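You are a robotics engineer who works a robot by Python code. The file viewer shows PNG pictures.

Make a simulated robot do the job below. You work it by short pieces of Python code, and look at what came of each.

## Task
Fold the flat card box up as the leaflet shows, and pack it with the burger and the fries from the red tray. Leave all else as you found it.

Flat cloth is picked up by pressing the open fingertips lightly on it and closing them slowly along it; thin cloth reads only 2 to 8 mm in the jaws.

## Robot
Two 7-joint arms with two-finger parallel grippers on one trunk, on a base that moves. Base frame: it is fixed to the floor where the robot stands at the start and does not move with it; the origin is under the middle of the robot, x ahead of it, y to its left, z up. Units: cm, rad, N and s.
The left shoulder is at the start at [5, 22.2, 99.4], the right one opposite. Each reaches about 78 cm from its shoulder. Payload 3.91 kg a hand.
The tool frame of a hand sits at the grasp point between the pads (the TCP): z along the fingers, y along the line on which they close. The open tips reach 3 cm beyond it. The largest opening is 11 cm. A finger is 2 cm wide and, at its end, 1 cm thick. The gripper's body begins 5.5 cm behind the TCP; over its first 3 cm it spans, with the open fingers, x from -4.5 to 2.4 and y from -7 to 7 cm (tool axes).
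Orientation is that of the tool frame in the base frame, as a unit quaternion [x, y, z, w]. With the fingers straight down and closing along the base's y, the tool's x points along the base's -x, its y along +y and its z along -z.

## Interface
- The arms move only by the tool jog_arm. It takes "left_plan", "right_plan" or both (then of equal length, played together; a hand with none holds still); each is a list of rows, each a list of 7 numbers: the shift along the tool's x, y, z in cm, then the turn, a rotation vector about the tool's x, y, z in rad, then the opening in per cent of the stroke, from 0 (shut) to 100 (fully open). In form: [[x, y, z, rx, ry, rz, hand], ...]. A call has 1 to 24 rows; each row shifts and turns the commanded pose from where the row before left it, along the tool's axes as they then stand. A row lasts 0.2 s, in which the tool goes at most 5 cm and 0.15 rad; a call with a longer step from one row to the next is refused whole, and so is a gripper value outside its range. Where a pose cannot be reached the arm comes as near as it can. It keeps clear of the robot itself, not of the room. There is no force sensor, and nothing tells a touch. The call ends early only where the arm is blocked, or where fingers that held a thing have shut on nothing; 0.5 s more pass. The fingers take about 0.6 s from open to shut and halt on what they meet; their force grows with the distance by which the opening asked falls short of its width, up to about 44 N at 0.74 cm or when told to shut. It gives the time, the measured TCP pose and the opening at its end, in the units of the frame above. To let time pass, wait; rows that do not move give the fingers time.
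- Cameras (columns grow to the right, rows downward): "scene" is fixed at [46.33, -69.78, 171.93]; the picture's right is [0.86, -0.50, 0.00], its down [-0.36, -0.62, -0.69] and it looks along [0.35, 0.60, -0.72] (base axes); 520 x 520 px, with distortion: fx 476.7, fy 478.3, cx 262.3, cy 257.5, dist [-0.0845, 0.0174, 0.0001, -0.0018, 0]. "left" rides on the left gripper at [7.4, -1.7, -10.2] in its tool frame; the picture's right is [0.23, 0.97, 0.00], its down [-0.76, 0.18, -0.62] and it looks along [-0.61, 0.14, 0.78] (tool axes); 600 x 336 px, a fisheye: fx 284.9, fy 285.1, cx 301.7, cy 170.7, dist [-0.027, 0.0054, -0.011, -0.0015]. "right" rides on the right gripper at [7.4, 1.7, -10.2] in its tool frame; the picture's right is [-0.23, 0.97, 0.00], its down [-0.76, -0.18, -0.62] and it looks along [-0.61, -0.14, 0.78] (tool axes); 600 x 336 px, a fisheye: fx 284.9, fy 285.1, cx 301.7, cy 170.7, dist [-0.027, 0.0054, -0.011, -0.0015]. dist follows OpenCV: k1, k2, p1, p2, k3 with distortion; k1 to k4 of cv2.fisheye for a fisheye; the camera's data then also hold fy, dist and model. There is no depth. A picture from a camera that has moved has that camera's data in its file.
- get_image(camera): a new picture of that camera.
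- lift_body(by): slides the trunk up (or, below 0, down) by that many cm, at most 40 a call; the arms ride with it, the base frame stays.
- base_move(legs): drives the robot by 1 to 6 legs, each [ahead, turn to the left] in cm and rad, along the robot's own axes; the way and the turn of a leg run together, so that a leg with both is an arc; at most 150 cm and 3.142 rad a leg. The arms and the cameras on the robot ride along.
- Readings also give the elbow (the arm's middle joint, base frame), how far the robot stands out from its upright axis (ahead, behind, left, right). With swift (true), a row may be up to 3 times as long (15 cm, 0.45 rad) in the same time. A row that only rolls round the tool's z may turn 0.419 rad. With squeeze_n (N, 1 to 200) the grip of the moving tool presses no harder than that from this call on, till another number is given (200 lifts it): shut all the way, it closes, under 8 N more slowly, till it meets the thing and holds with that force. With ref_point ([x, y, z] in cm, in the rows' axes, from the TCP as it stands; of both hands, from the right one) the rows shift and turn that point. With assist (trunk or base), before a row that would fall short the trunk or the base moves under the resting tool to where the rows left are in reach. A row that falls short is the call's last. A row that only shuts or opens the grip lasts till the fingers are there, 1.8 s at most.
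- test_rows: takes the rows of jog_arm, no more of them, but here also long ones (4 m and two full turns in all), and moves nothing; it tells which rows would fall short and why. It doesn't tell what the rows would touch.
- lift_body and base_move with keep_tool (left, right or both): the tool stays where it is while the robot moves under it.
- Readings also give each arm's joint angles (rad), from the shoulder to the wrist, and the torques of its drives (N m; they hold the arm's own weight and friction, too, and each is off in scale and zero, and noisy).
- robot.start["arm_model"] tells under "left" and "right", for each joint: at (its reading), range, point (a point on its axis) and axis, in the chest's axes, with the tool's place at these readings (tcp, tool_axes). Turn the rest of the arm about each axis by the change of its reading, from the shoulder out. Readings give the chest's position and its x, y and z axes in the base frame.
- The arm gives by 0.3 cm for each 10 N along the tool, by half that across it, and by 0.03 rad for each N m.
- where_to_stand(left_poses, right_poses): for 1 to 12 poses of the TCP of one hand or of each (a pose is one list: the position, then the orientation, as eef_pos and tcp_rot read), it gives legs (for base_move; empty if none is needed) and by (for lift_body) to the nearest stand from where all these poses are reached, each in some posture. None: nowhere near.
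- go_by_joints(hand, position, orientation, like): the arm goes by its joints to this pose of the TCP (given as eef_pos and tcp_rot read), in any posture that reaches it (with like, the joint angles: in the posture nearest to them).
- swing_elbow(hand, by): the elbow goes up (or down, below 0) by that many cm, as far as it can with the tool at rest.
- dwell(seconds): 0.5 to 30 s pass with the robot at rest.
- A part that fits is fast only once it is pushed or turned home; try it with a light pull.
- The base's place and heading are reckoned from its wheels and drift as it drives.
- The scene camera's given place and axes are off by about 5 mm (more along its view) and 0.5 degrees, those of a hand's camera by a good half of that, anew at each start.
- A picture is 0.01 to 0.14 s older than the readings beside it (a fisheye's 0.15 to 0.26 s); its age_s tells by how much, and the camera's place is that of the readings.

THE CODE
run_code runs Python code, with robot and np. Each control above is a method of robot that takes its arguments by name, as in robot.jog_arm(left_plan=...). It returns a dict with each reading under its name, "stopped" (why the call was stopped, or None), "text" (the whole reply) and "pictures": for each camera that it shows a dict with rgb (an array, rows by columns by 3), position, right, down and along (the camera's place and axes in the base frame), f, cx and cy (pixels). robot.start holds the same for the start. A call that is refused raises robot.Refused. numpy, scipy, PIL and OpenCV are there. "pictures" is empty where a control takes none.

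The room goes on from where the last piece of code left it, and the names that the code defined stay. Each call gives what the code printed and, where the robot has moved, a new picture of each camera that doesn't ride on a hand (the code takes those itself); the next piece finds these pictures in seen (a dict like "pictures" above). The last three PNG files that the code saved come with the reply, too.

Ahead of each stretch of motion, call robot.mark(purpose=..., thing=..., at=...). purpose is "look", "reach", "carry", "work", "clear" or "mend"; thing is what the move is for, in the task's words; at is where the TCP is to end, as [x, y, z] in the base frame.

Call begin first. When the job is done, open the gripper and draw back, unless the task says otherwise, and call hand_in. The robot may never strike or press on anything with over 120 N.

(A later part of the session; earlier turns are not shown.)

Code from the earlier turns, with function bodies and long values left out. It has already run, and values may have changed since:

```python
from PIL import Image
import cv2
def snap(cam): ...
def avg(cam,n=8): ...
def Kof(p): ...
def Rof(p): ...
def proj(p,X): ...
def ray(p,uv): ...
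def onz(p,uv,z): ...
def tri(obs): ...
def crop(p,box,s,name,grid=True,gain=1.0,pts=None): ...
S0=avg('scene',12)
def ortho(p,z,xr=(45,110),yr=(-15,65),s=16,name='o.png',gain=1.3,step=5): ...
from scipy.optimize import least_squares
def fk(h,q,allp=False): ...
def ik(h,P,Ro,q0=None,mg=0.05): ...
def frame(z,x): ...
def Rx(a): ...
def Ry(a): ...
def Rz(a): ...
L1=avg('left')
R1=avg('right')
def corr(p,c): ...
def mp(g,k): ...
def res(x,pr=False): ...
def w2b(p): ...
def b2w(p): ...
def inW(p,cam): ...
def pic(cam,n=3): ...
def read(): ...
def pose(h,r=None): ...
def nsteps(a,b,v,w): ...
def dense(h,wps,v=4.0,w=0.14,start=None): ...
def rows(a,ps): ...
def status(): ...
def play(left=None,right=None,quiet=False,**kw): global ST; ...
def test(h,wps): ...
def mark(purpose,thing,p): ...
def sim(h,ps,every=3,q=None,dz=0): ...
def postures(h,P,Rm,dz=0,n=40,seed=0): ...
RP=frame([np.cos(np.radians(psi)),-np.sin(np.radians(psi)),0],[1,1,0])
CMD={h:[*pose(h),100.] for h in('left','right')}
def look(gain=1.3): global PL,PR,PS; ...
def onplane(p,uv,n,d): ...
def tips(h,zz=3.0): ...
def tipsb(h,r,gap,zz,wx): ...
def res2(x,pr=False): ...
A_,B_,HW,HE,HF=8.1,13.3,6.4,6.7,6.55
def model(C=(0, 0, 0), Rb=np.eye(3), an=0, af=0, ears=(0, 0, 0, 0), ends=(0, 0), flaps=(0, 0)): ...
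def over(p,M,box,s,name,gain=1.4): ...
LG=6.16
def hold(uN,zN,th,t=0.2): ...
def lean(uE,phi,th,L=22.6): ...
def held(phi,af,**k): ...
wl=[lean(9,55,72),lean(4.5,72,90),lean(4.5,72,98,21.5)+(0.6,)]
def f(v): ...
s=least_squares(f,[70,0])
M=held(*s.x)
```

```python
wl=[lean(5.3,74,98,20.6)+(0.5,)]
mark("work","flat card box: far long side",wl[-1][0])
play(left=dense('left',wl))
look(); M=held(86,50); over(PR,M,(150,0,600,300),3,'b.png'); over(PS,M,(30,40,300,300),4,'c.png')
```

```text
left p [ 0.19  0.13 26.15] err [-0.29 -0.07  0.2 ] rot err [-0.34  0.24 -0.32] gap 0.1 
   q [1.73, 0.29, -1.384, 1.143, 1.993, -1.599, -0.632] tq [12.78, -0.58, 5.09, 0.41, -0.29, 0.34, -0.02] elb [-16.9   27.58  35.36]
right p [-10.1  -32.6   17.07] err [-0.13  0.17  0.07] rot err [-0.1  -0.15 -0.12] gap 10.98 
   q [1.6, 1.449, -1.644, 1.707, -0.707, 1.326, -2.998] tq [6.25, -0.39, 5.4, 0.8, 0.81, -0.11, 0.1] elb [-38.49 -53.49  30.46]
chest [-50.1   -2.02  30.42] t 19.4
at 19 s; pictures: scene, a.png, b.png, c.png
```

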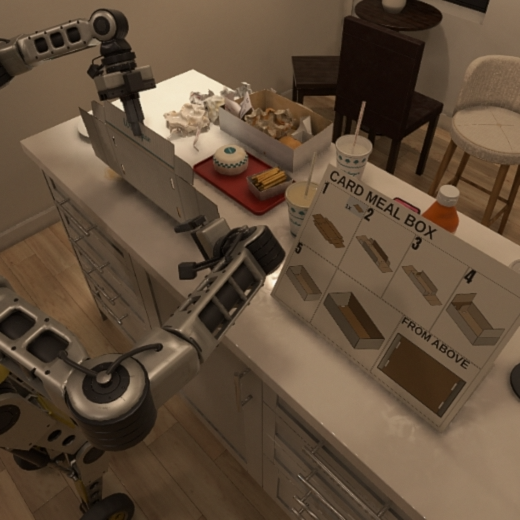

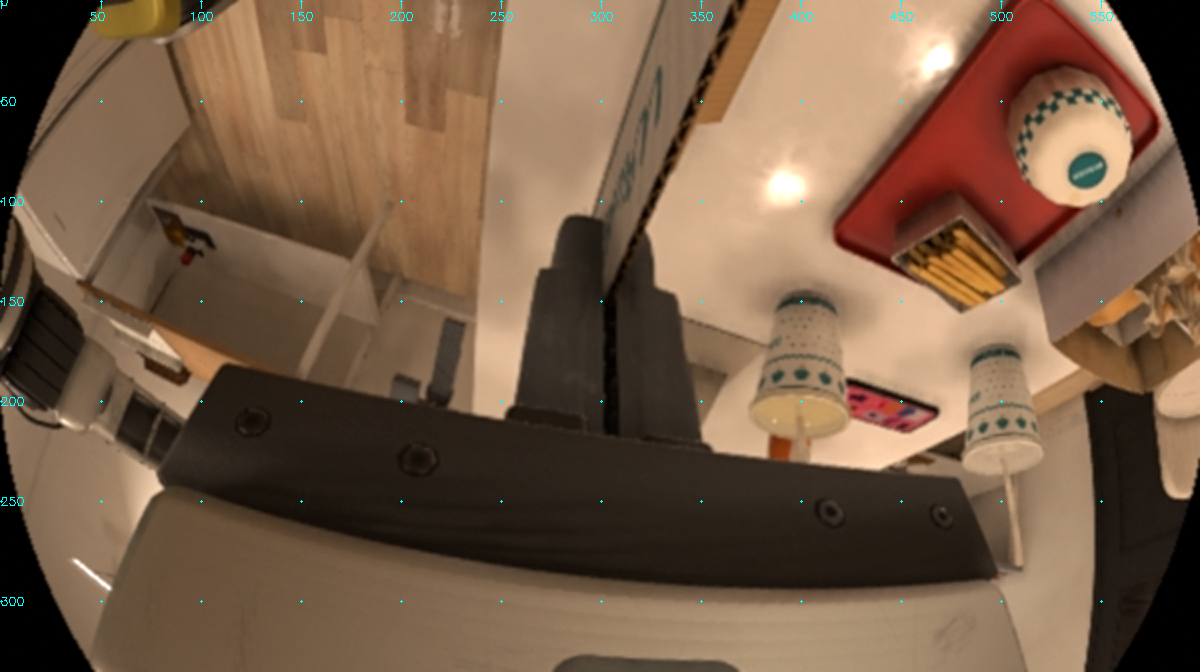

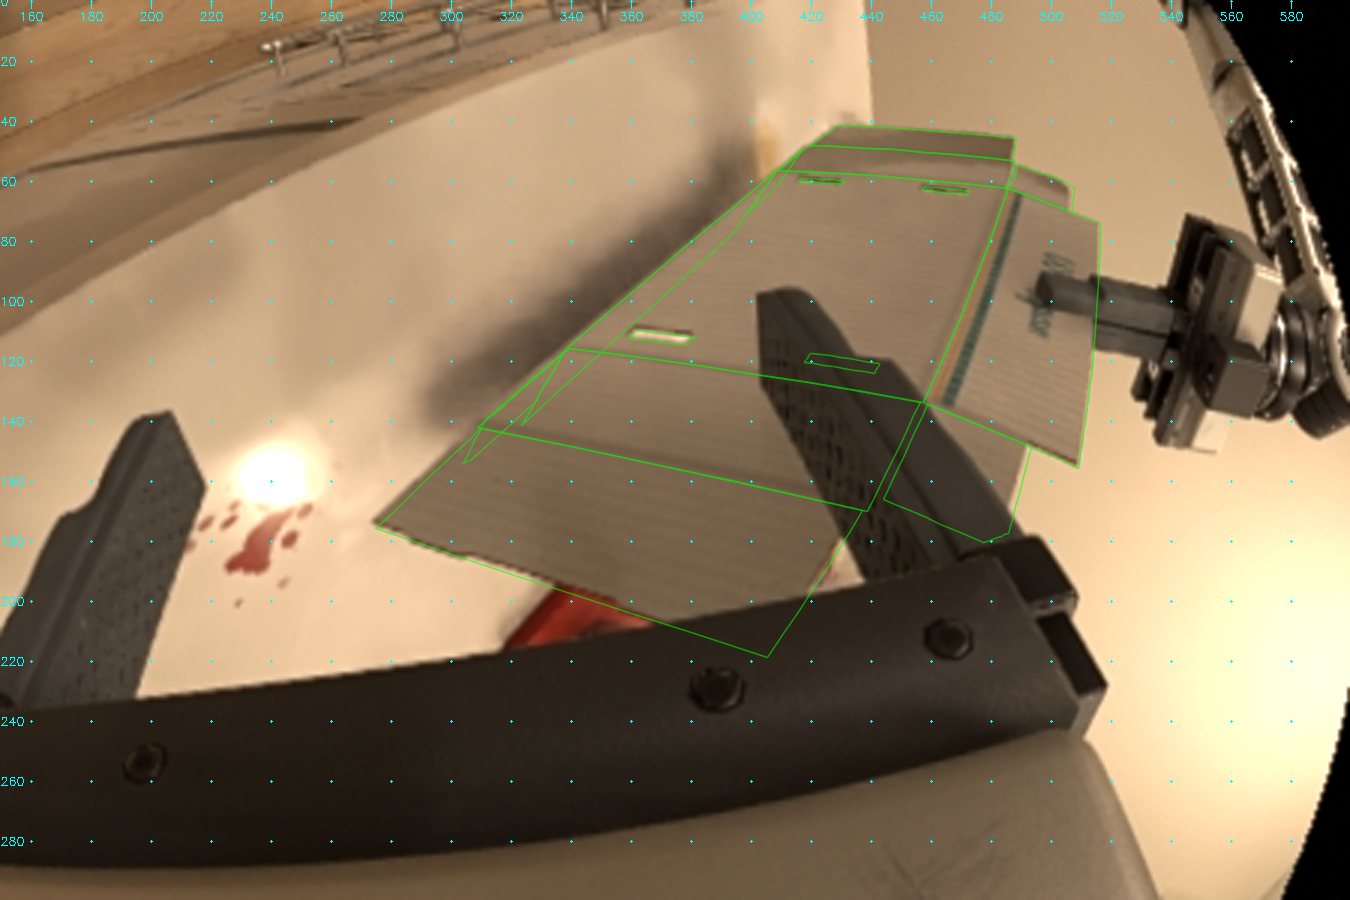

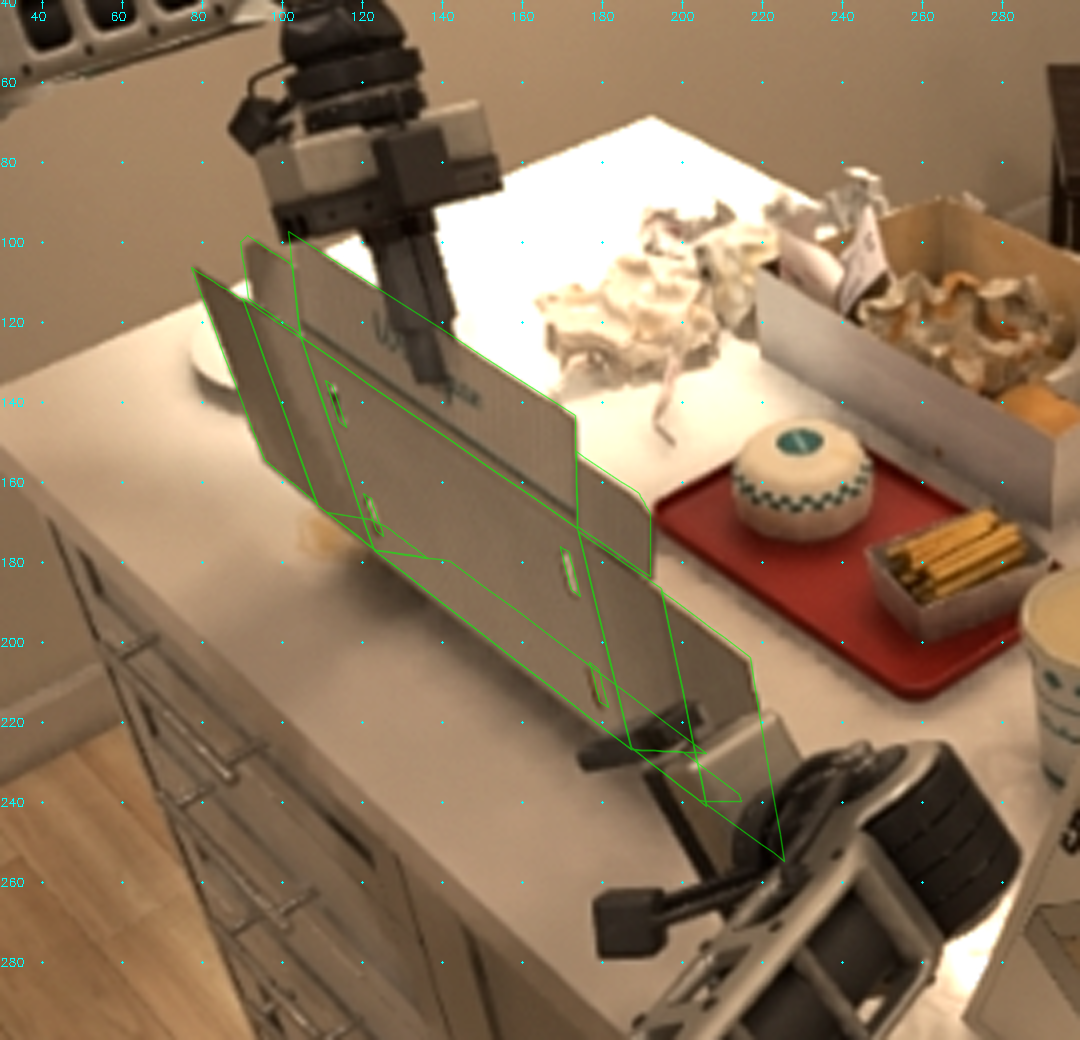

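```python
def roll(uF,phi,th,z0=0.1): return hold(uF-16.2*np.cos(np.radians(phi)),z0+16.2*np.sin(np.radians(phi)),th)
wl=[roll(-1.1,92,102)+(1.5,),roll(-1.1,102,107)+(2,),roll(-1.1,112,112)+(2,)]
test('left',wl+[roll(-1.1,122,118)])
mark("work","flat card box: far long side",wl[-1][0])
play(left=dense('left',wl))
look(); M=held(112,112); over(PR,M,(150,0,600,300),3,'b.png'); over(PS,M,(30,40,300,300),4,'c.png');over(PL,M,(150,0,450,250),3,'a.png')
```

```text
left hand would fall short: row 3, 4 (row 3: the arm is stretched; short by 1.8 cm and 0.052 rad; no clear posture reaches the last pose from here; it does with the base 20.0 cm ahead and 0.0 to the left; with assist the robot looks for a place from which the rows are in reach)
left p [ 5.58  0.3  21.46] err [-1.7   0.1   0.63] rot err [-0.4  -2.18 -0.21] gap 0.1 
   q [1.714, -0.155, -1.731, 0.154, 2.3, -1.85, -1.108] tq [13.02, -0.71, 2.25, 0.42, -0.11, 0.01, 0.04] elb [-16.58  14.24  34.31]
right p [-10.08 -32.63  17.05] err [-0.12  0.15  0.05] rot err [-0.1  -0.15 -0.12] gap 10.98 
   q [1.658, 1.447, -1.707, 1.707, -0.7, 1.323, -3.002] tq [5.52, -1.07, 5.67, 0.66, 0.77, -0.07, 0.08] elb [-38.77 -53.23  30.69]
chest [-50.18  -1.96  30.43] t 21.3
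at 21 s; pictures: scene, b.png, c.png, a.png
```

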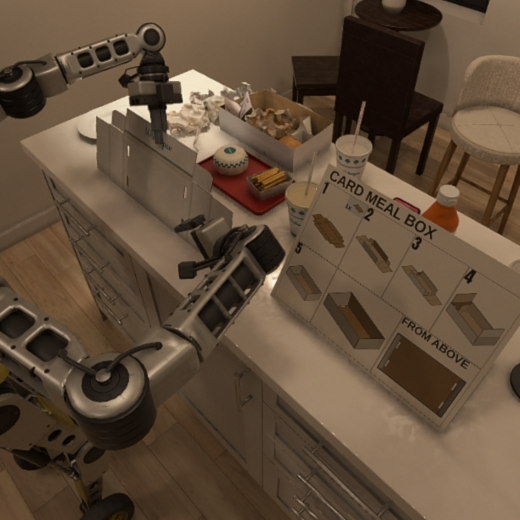

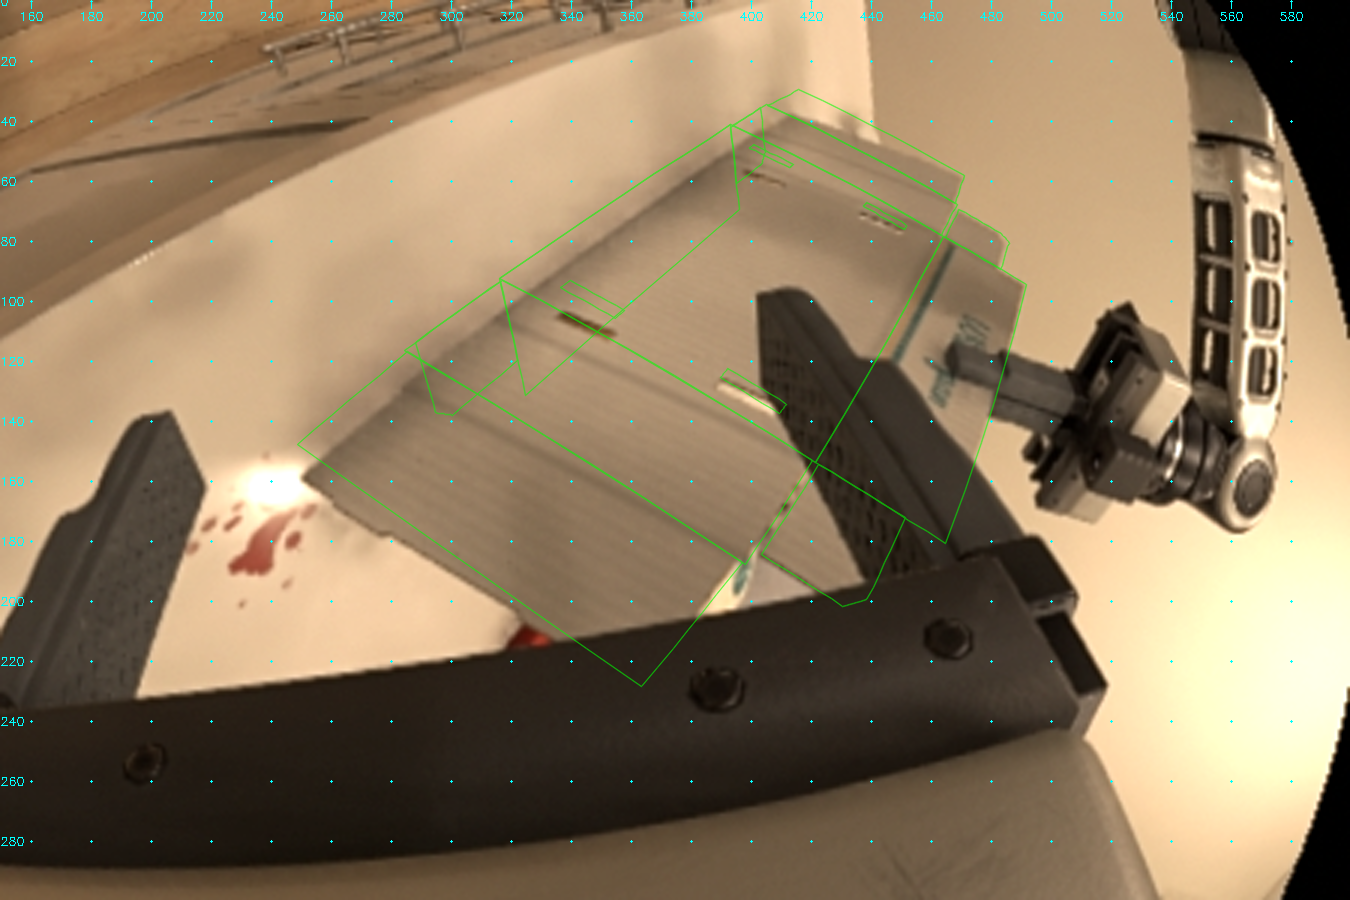

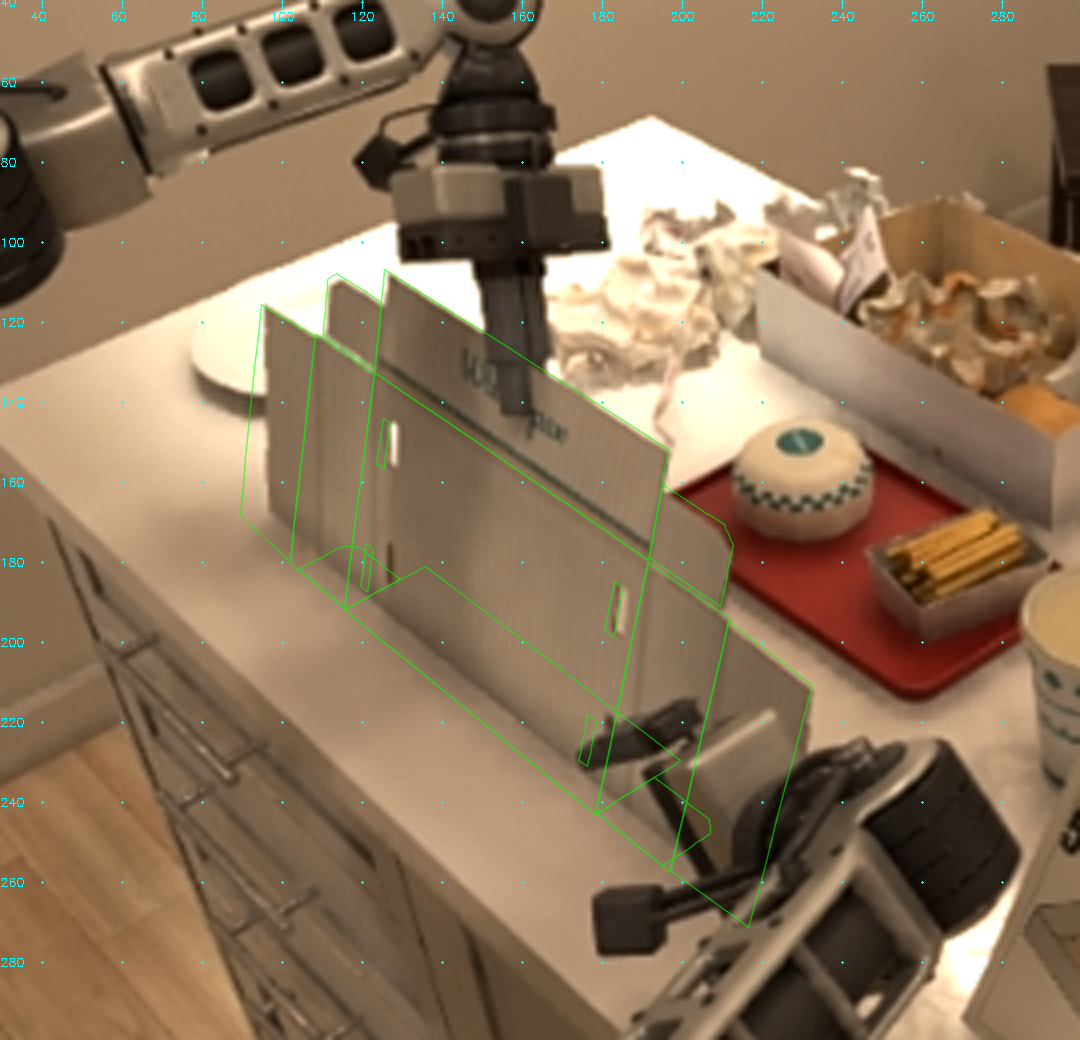

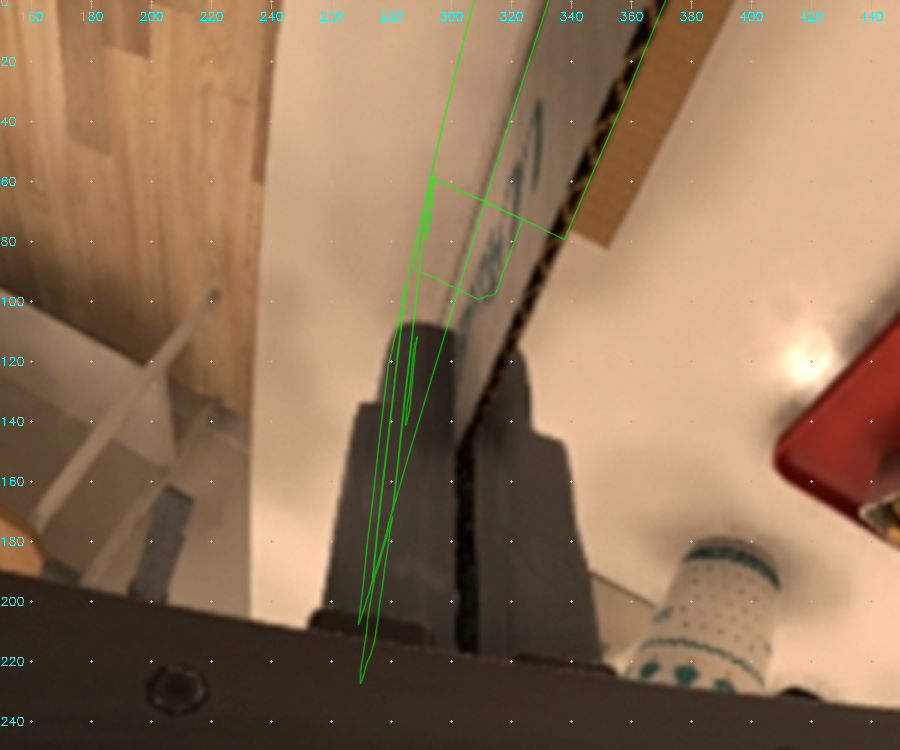

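```python
wl=[roll(-1.1,88,98,0.3),roll(-1.1,65,76,0.6),roll(-1.1,40,52,2.0)]
test('left',wl)
mark("work","flat card box: far long side",wl[-1][0])
play(left=dense('left',wl))
look(); M=held(45,80); over(PR,M,(150,0,600,300),3,'b.png'); over(PS,M,(30,40,300,300),4,'c.png');over(PL,M,(150,0,450,250),3,'a.png')
```

```text
left hand would fall short: row 3 (row 3: joint 4 at its end (1 is at the shoulder); short by 1.8 cm and 0.087 rad; the last pose is in reach with the trunk moved by -10.0 cm; with assist the robot looks for a place from which the rows are in reach)
left p [-17.12   0.22  17.51] err [0.18 0.02 0.24] rot err [ 0.    2.39 -0.04] gap 0.1 
   q [2.087, 0.527, -1.953, 2.508, 0.948, -1.011, 0.525] tq [8.24, -0.33, 4.82, -0.61, -0.84, 0.03, -0.02] elb [-22.56  33.96  43.13]
right p [-10.08 -32.61  17.06] err [-0.11  0.17  0.06] rot err [-0.1  -0.15 -0.12] gap 10.98 
   q [1.658, 1.447, -1.705, 1.707, -0.7, 1.325, -3.002] tq [5.6, -0.47, 5.76, 0.98, 0.75, -0.1, 0.12] elb [-38.77 -53.23  30.69]
chest [-50.15  -1.94  30.39] t 24.1
at 24 s; pictures: scene, b.png, c.png, a.png
```

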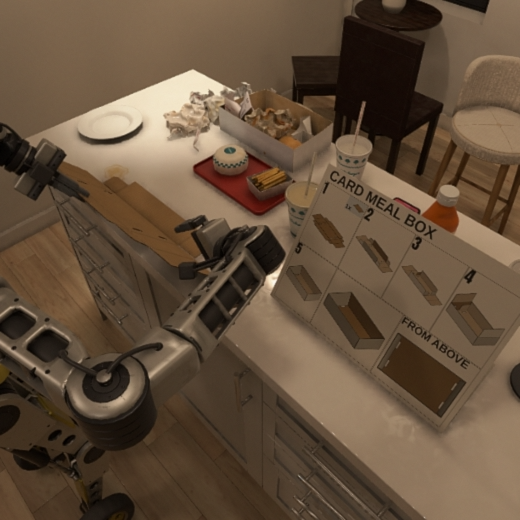

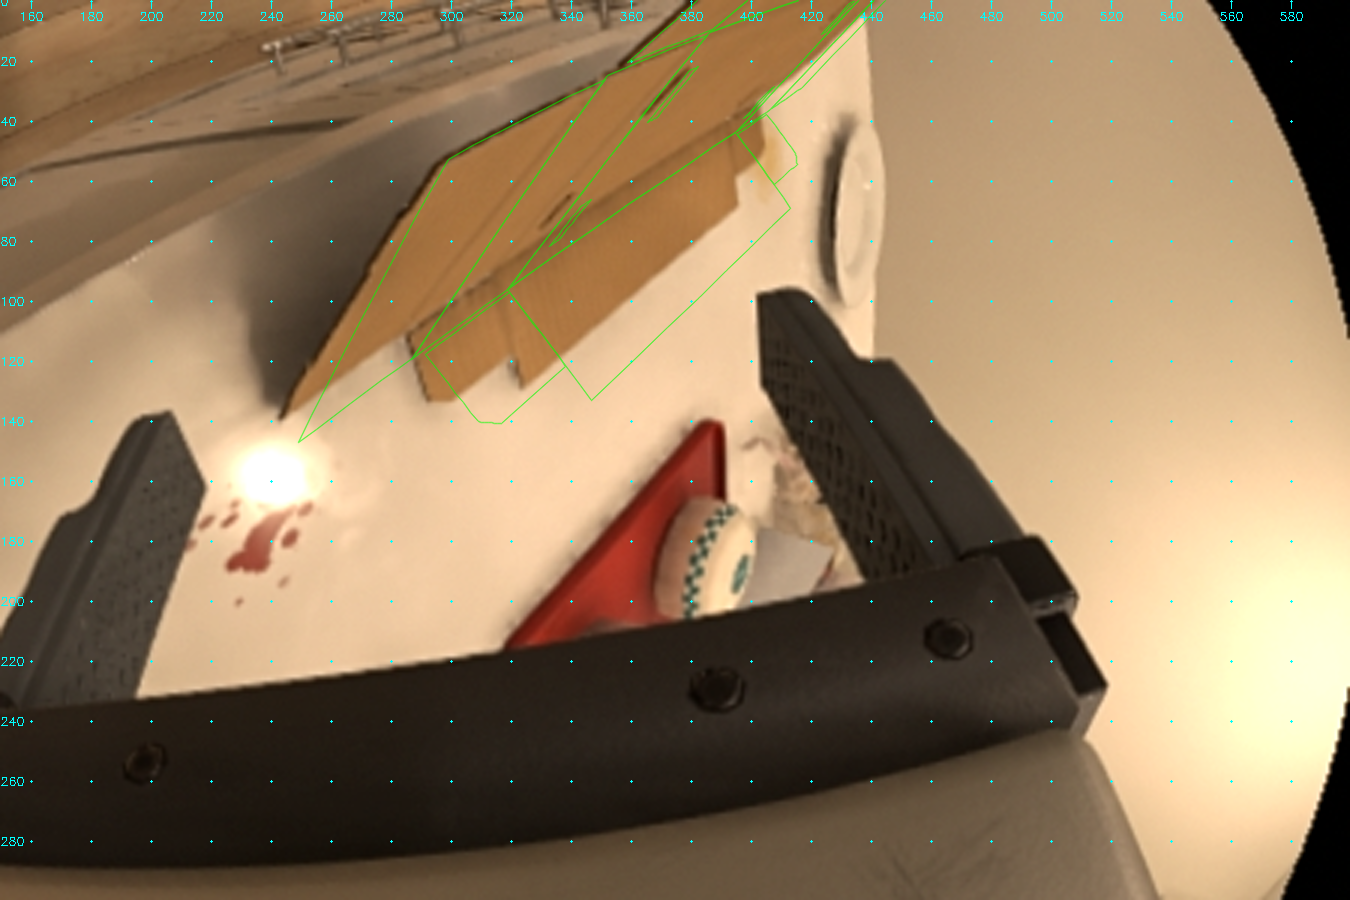

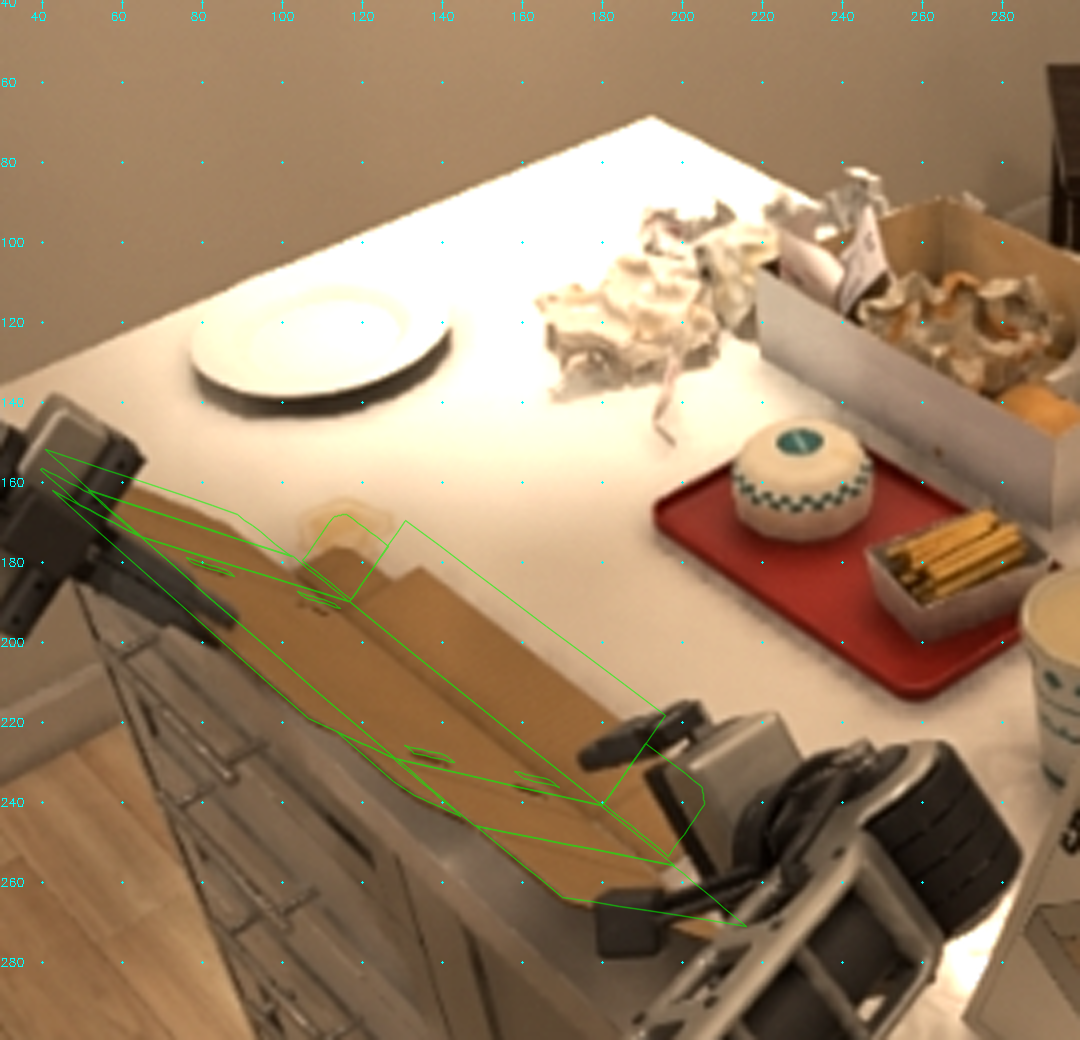

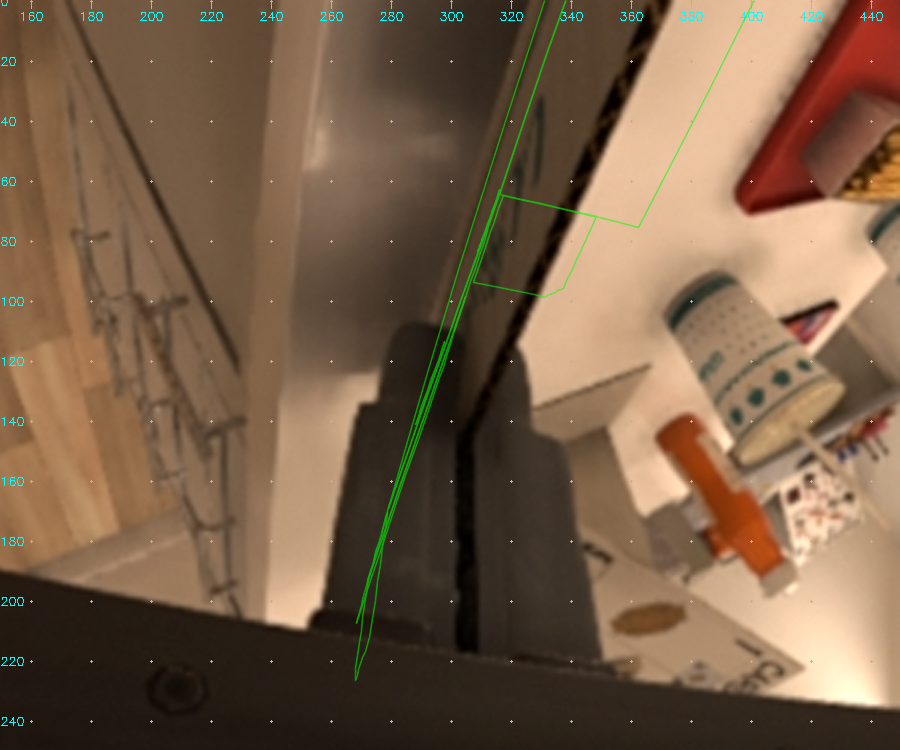

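```python
def f(v):
    M=held(v[0],v[1],ends=(v[2],v[2]))
    X=[M['srf'].mean(0),M['pr'][2],M['f'][3],M['f'][2]]
    return np.r_[(proj(PR,X)-[[335,70],[243,139.5],[323.3,129],[395.8,67.6]]).ravel(),(proj(PS,[M['f'][2]])-[[134.7,181]]).ravel()]
s=least_squares(f,[50,50,0]);print(s.x,s.fun)
M=held(s.x[0],s.x[1]); print(M['f']); over(PR,M,(230,0,450,160),6,'b.png',gain=1.5)
```

```text
[48.97 52.29  0.13] [-0.2  -0.76 -0.39  0.34  0.46  0.53 -0.32  0.39  0.21  0.51]
[[ -2.9  -13.12   0.28]
 [ -2.9   13.48   0.28]
 [  3.49  13.48   0.65]
 [  3.49 -13.12   0.65]]
at 24 s; pictures: b.png
```

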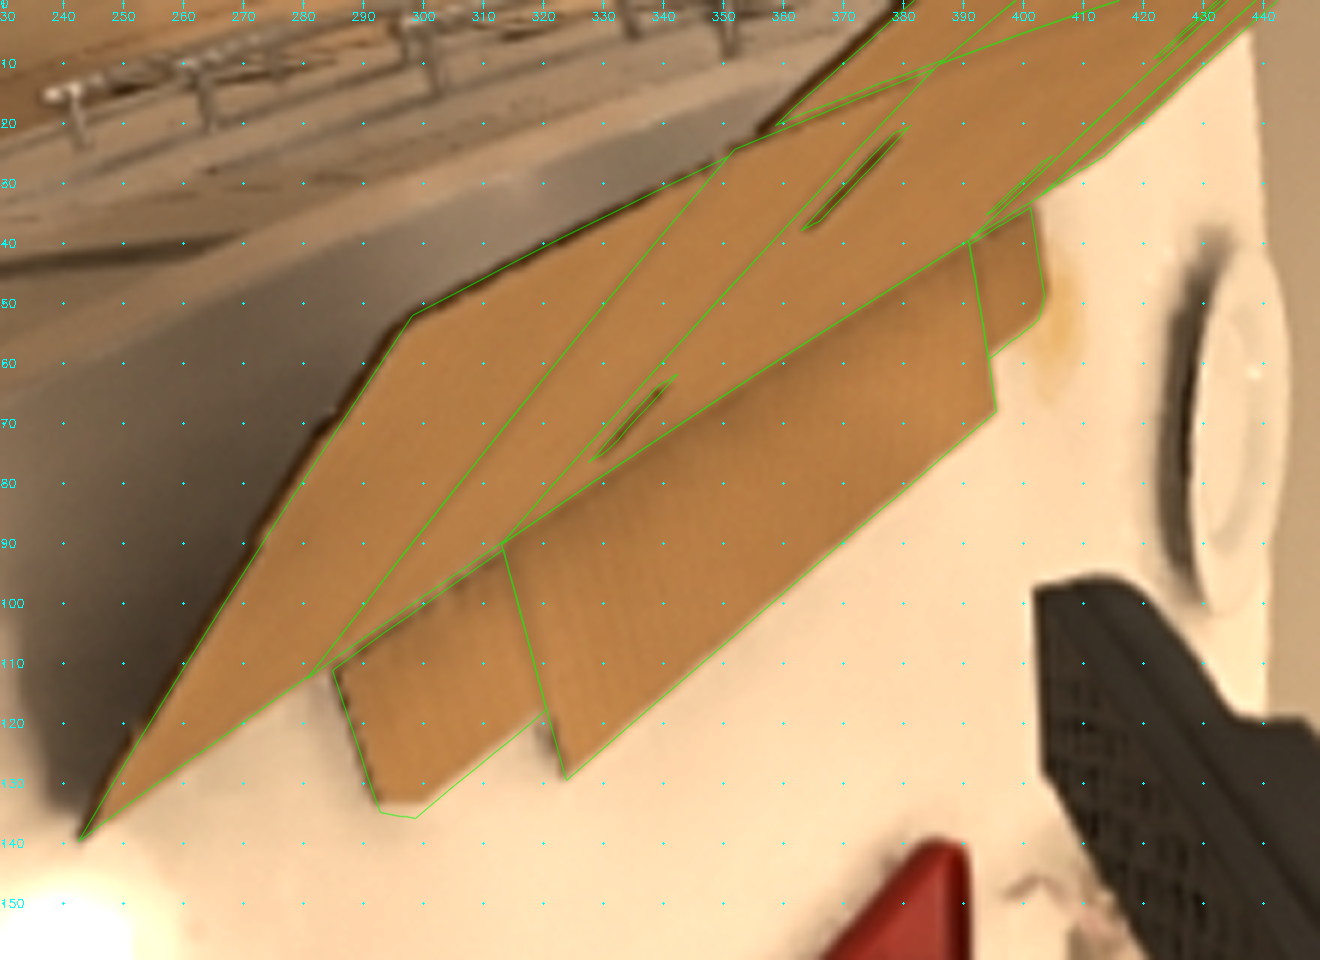

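```python
SW=inW(S0,'scene');R1W=inW(R1,'right');L1W=inW(L1,'left')
print('leaflet bottom',onz(SW,[(271,294.5),(441,432)],0))
print('leaflet top-left', onplane(SW,[(329,163.5)],[0,1,0],onz(SW,[(271,294.5)],0)[0][1]))
print('leaflet from R1',onz(R1W,[(222,215),(62,174)],0),onz(L1W,[(38,73),(49,140)],0))
print('cup base',onz(R1W,[(248,208),(260,201),(274,211)],0))
print('plate',onz(SW,[(77,125),(100,139),(142,121),(125,135)],2))
print('tray',onz(SW,[(193,167),(258,213),(294,181)],1.2))
print('burger top',onz(SW,[(229.4,150)],6))
```

```text
leaflet bottom [[  2.13 -38.49   0.  ]
 [  1.19 -80.31   0.  ]]
leaflet top-left [[ 17.37 -38.49  25.64]]
leaflet from R1 [[ 20.8  -39.48   0.  ]
 [  0.65 -80.5    0.  ]] [[  1.51 -38.72   0.  ]
 [ 21.21 -39.5    0.  ]]
cup base [[ 19.72 -32.91   0.  ]
 [ 18.22 -29.76   0.  ]
 [ 21.61 -27.75   0.  ]]
plate [[ 6.12 48.26  2.  ]
 [ 6.95 36.21  2.  ]
 [21.32 35.47  2.  ]
 [13.29 32.62  2.  ]]
tray [[ 18.     6.76   1.2 ]
 [ 17.3  -19.18   1.2 ]
 [ 32.82 -16.9    1.2 ]]
burger top [[25.81  0.25  6.  ]]
at 24 s; pictures: none, as the robot has not moved
```

```python
TZ=2.85
RV=frame([0,0,-1],[-1,0,0])   # fingers down, camera toward the robot
def tip(p,Rm,g=0,v=None):
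    w=(np.array(p,float)-Rm[:,2]*TZ,Rm,g); return w if v is None else w+(v,)
RF=Ry(5)@Rx(22)@RV
UN=-13.3; TB=1.0
wl=[hold(UN,7,62,0.7),hold(UN,0.15,70,TB+.2),hold(UN,0.1,90,TB+.2)]
F=UN+16.2
wr=[tip([-3,-24,15],Rx(40)@RV,40),tip([F+6.5,-8,9],RF,0),tip([F+6.8,-7,3.6],RF,0,2.5)]
test('left',wl); test('right',wr+[tip([F+1,-7,4.7],RF),tip([F-3.5,-7,1.2],RF)])
```

```text
every row is in reach
every row is in reach
at 24 s; pictures: scene
```

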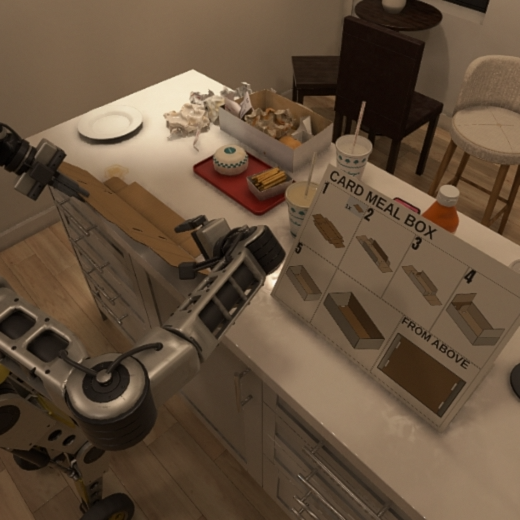

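```python
mark("work","flat card box: near long side",wl[-1][0])
play(left=dense('left',[hold(UN,3,67,1.0)]))
e=pose('left')[0]-CMD['left'][0]
if np.linalg.norm(e)>0.5: CMD['left'][:2]=pose('left'); print('resync')
play(left=dense('left',wl[1:],v=2),right=dense('right',wr[:2],v=4.5))
look(); M=held(0,52); over(PR,M,(100,0,600,300),2.5,'b.png'); over(PS,M,(30,100,300,330),4,'c.png');over(PL,M,(150,0,600,300),3,'a.png')
```

```text
left p [-16.04   0.98   9.11] err [-0.33 -0.02  0.44] rot err [ 0.1   2.05 -0.4 ] gap 0.1 
   q [1.901, 0.539, -2.105, 2.346, 0.969, -0.808, 0.393] tq [9.59, -1.25, 4.9, 0.5, -0.29, 0.19, 0.04] elb [-20.41  34.65  38.04]
right p [-10.09 -32.61  17.05] err [-0.13  0.16  0.05] rot err [-0.1  -0.15 -0.12] gap 10.98 
   q [1.656, 1.447, -1.705, 1.707, -0.7, 1.323, -3.004] tq [5.69, -1.39, 5.57, 0.72, 0.76, -0.11, 0.11] elb [-38.77 -53.23  30.69]
chest [-50.16  -1.94  30.46] t 25.3
resync
left p [-13.22   1.18   6.22] err [ 0.08 -0.02 -0.04] rot err [-0.27  0.03  0.35] gap 0.1 
   q [1.868, 0.496, -2.154, 2.004, 1.759, -0.656, -0.251] tq [9.75, -1.53, 4.43, 0.04, -0.31, 0.02, 0.15] elb [-19.38  33.3   37.35]
right p [ 9.58 -9.19 11.69] err [-0.05 -0.12  0.06] rot err [ 0.24 -0.04  0.09] gap 0.0 
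   q [1.625, 0.218, -1.792, 0.702, -0.988, 1.377, -2.693] tq [15.53, -0.7, 3.61, -0.12, 0.34, -0.18, 0.13] elb [-15.18 -27.98  31.45]
chest [-50.21  -1.96  30.43] t 27.4
at 27 s; pictures: scene, b.png, c.png, a.png
```

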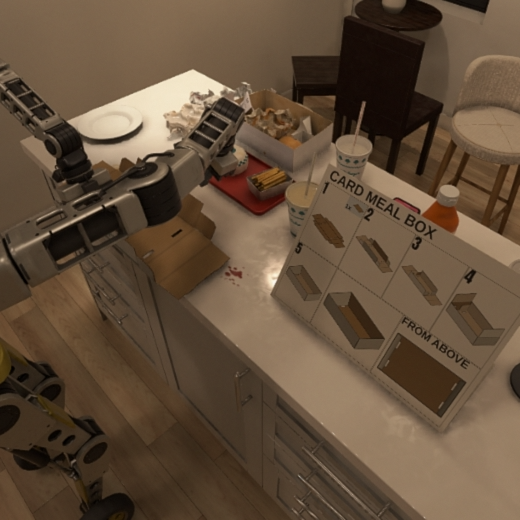

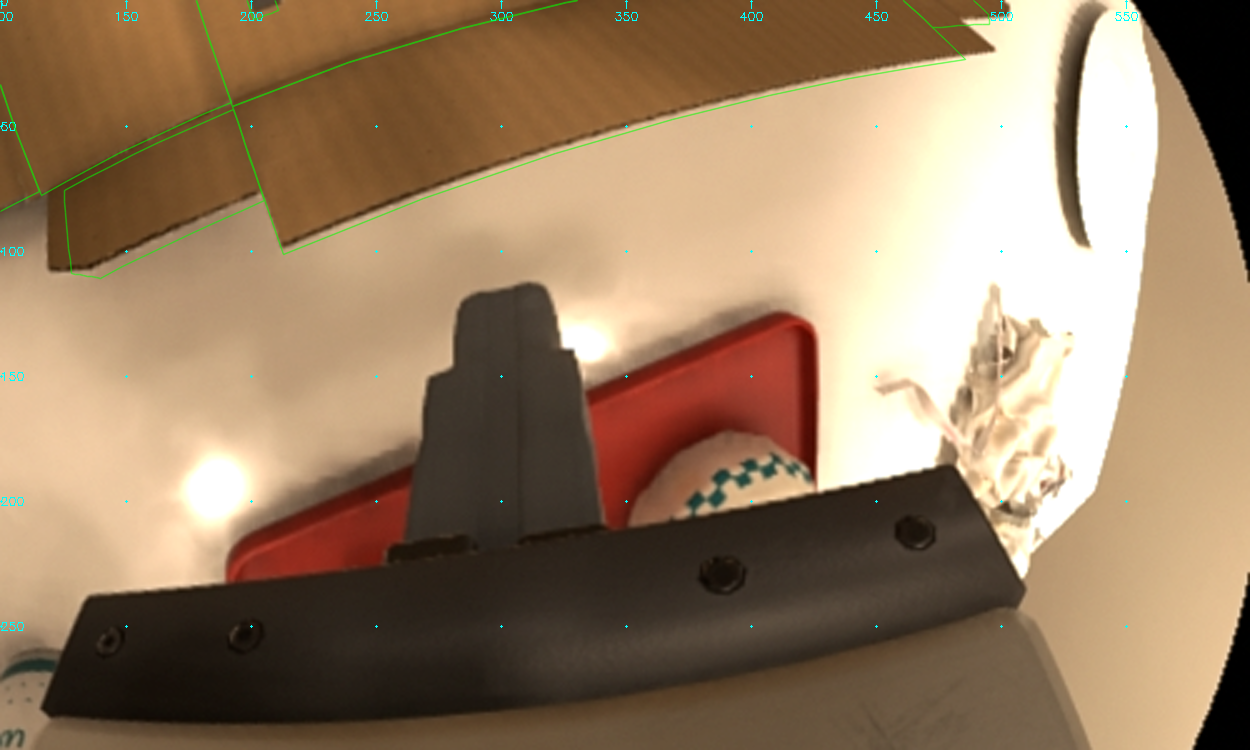

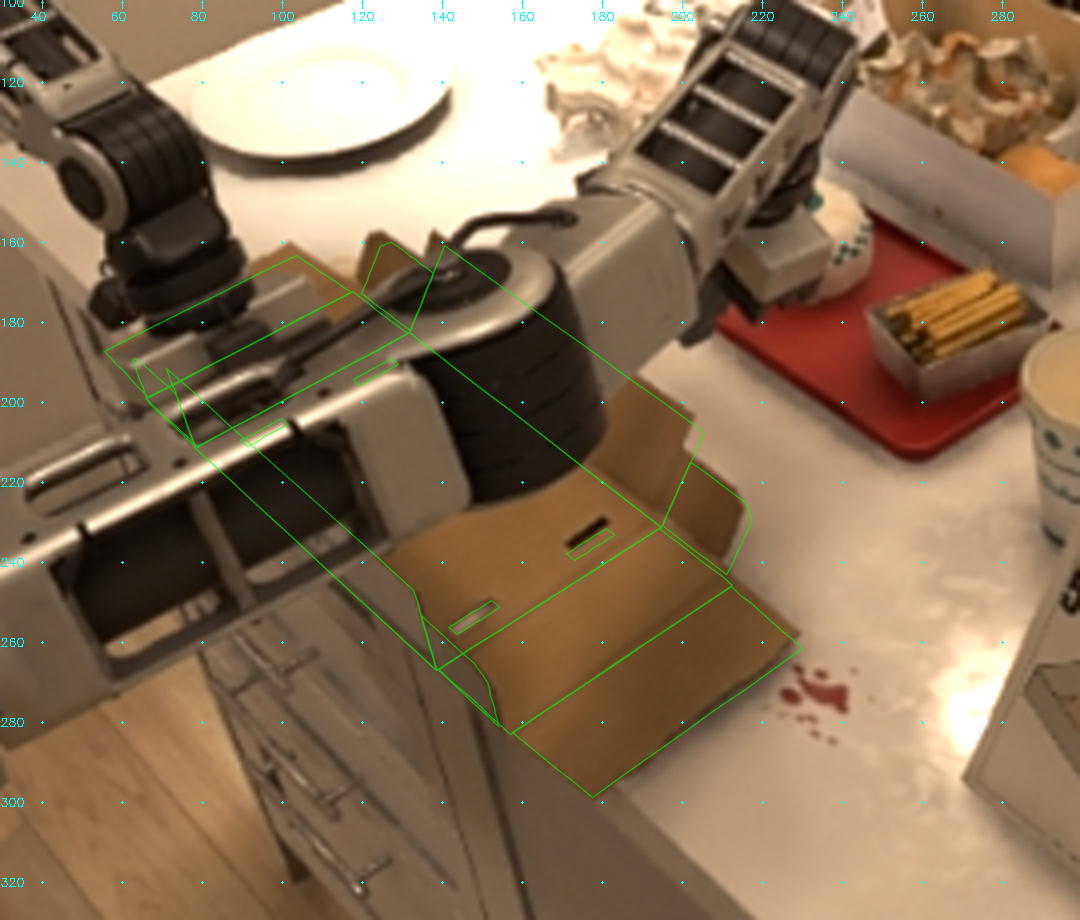

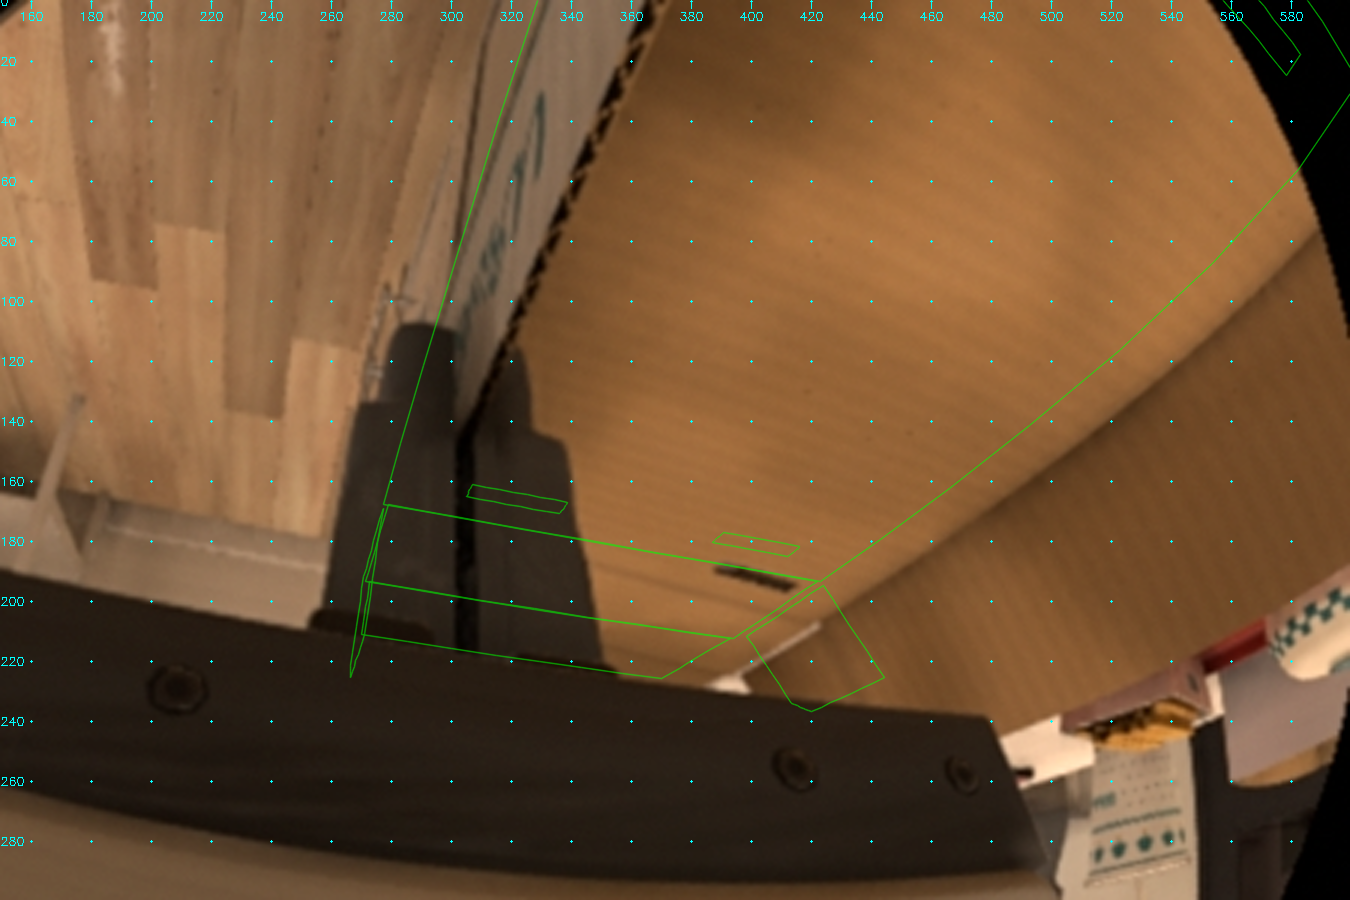

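```python
ZN=0.27
pl=dense('left',[hold(UN,ZN,90,TB+.2)]); pr=dense('right',[tip([F+5.8,-7,3.2],RF,0,3)])
pl+= [pl[-1]]*(len(pr)-len(pl))
aa=[52,62,72,82,92,104,116,128,140,150,159,166]
for i,a in enumerate(aa):
    un=UN+(-8.6-UN)*min(1,i/7); Fi=un+16.2; c,s_=np.cos(np.radians(a)),np.sin(np.radians(a))
    cu,cz=(6.4*c,6.4*s_-1.6) if a<90 else (4.8*c,4.8*s_)
    pl.append(list(hold(un,ZN,90,TB+.2))); pr.append(list(tip([Fi+cu+1.05,-7,cz+0.35],RF)))
mark("work","flat card box: far long side",pr[-1][0])
play(left=pl,right=pr)
look(); M=held(0,166); over(PR,M,(100,0,600,300),2.5,'b.png'); over(PS,M,(30,100,300,330),4,'c.png');over(PL,M,(150,0,600,300),3,'a.png')
```

```text
left p [-9.1   1.12  6.4 ] err [-0.5  -0.08 -0.03] rot err [-0.12  0.54  0.08] gap 0.1 
   q [1.791, 0.482, -2.075, 1.817, 1.885, -0.752, -0.452] tq [11.19, -0.23, 4.82, -2.24, -1.0, 0.4, 0.21] elb [-18.87  32.9   35.6 ]
right p [ 4.3  -8.    5.42] err [0.08 0.07 1.28] rot err [ 0.76 -0.53 -0.13] gap 0.0 
   q [1.564, 0.38, -1.85, 1.124, -1.075, 1.121, -2.508] tq [3.75, -1.14, -0.67, 2.25, -0.32, 0.6, 0.07] elb [-16.01 -32.71  29.77]
chest [-50.26  -2.03  30.57] t 30.6
at 31 s; pictures: scene, b.png, c.png, a.png
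```

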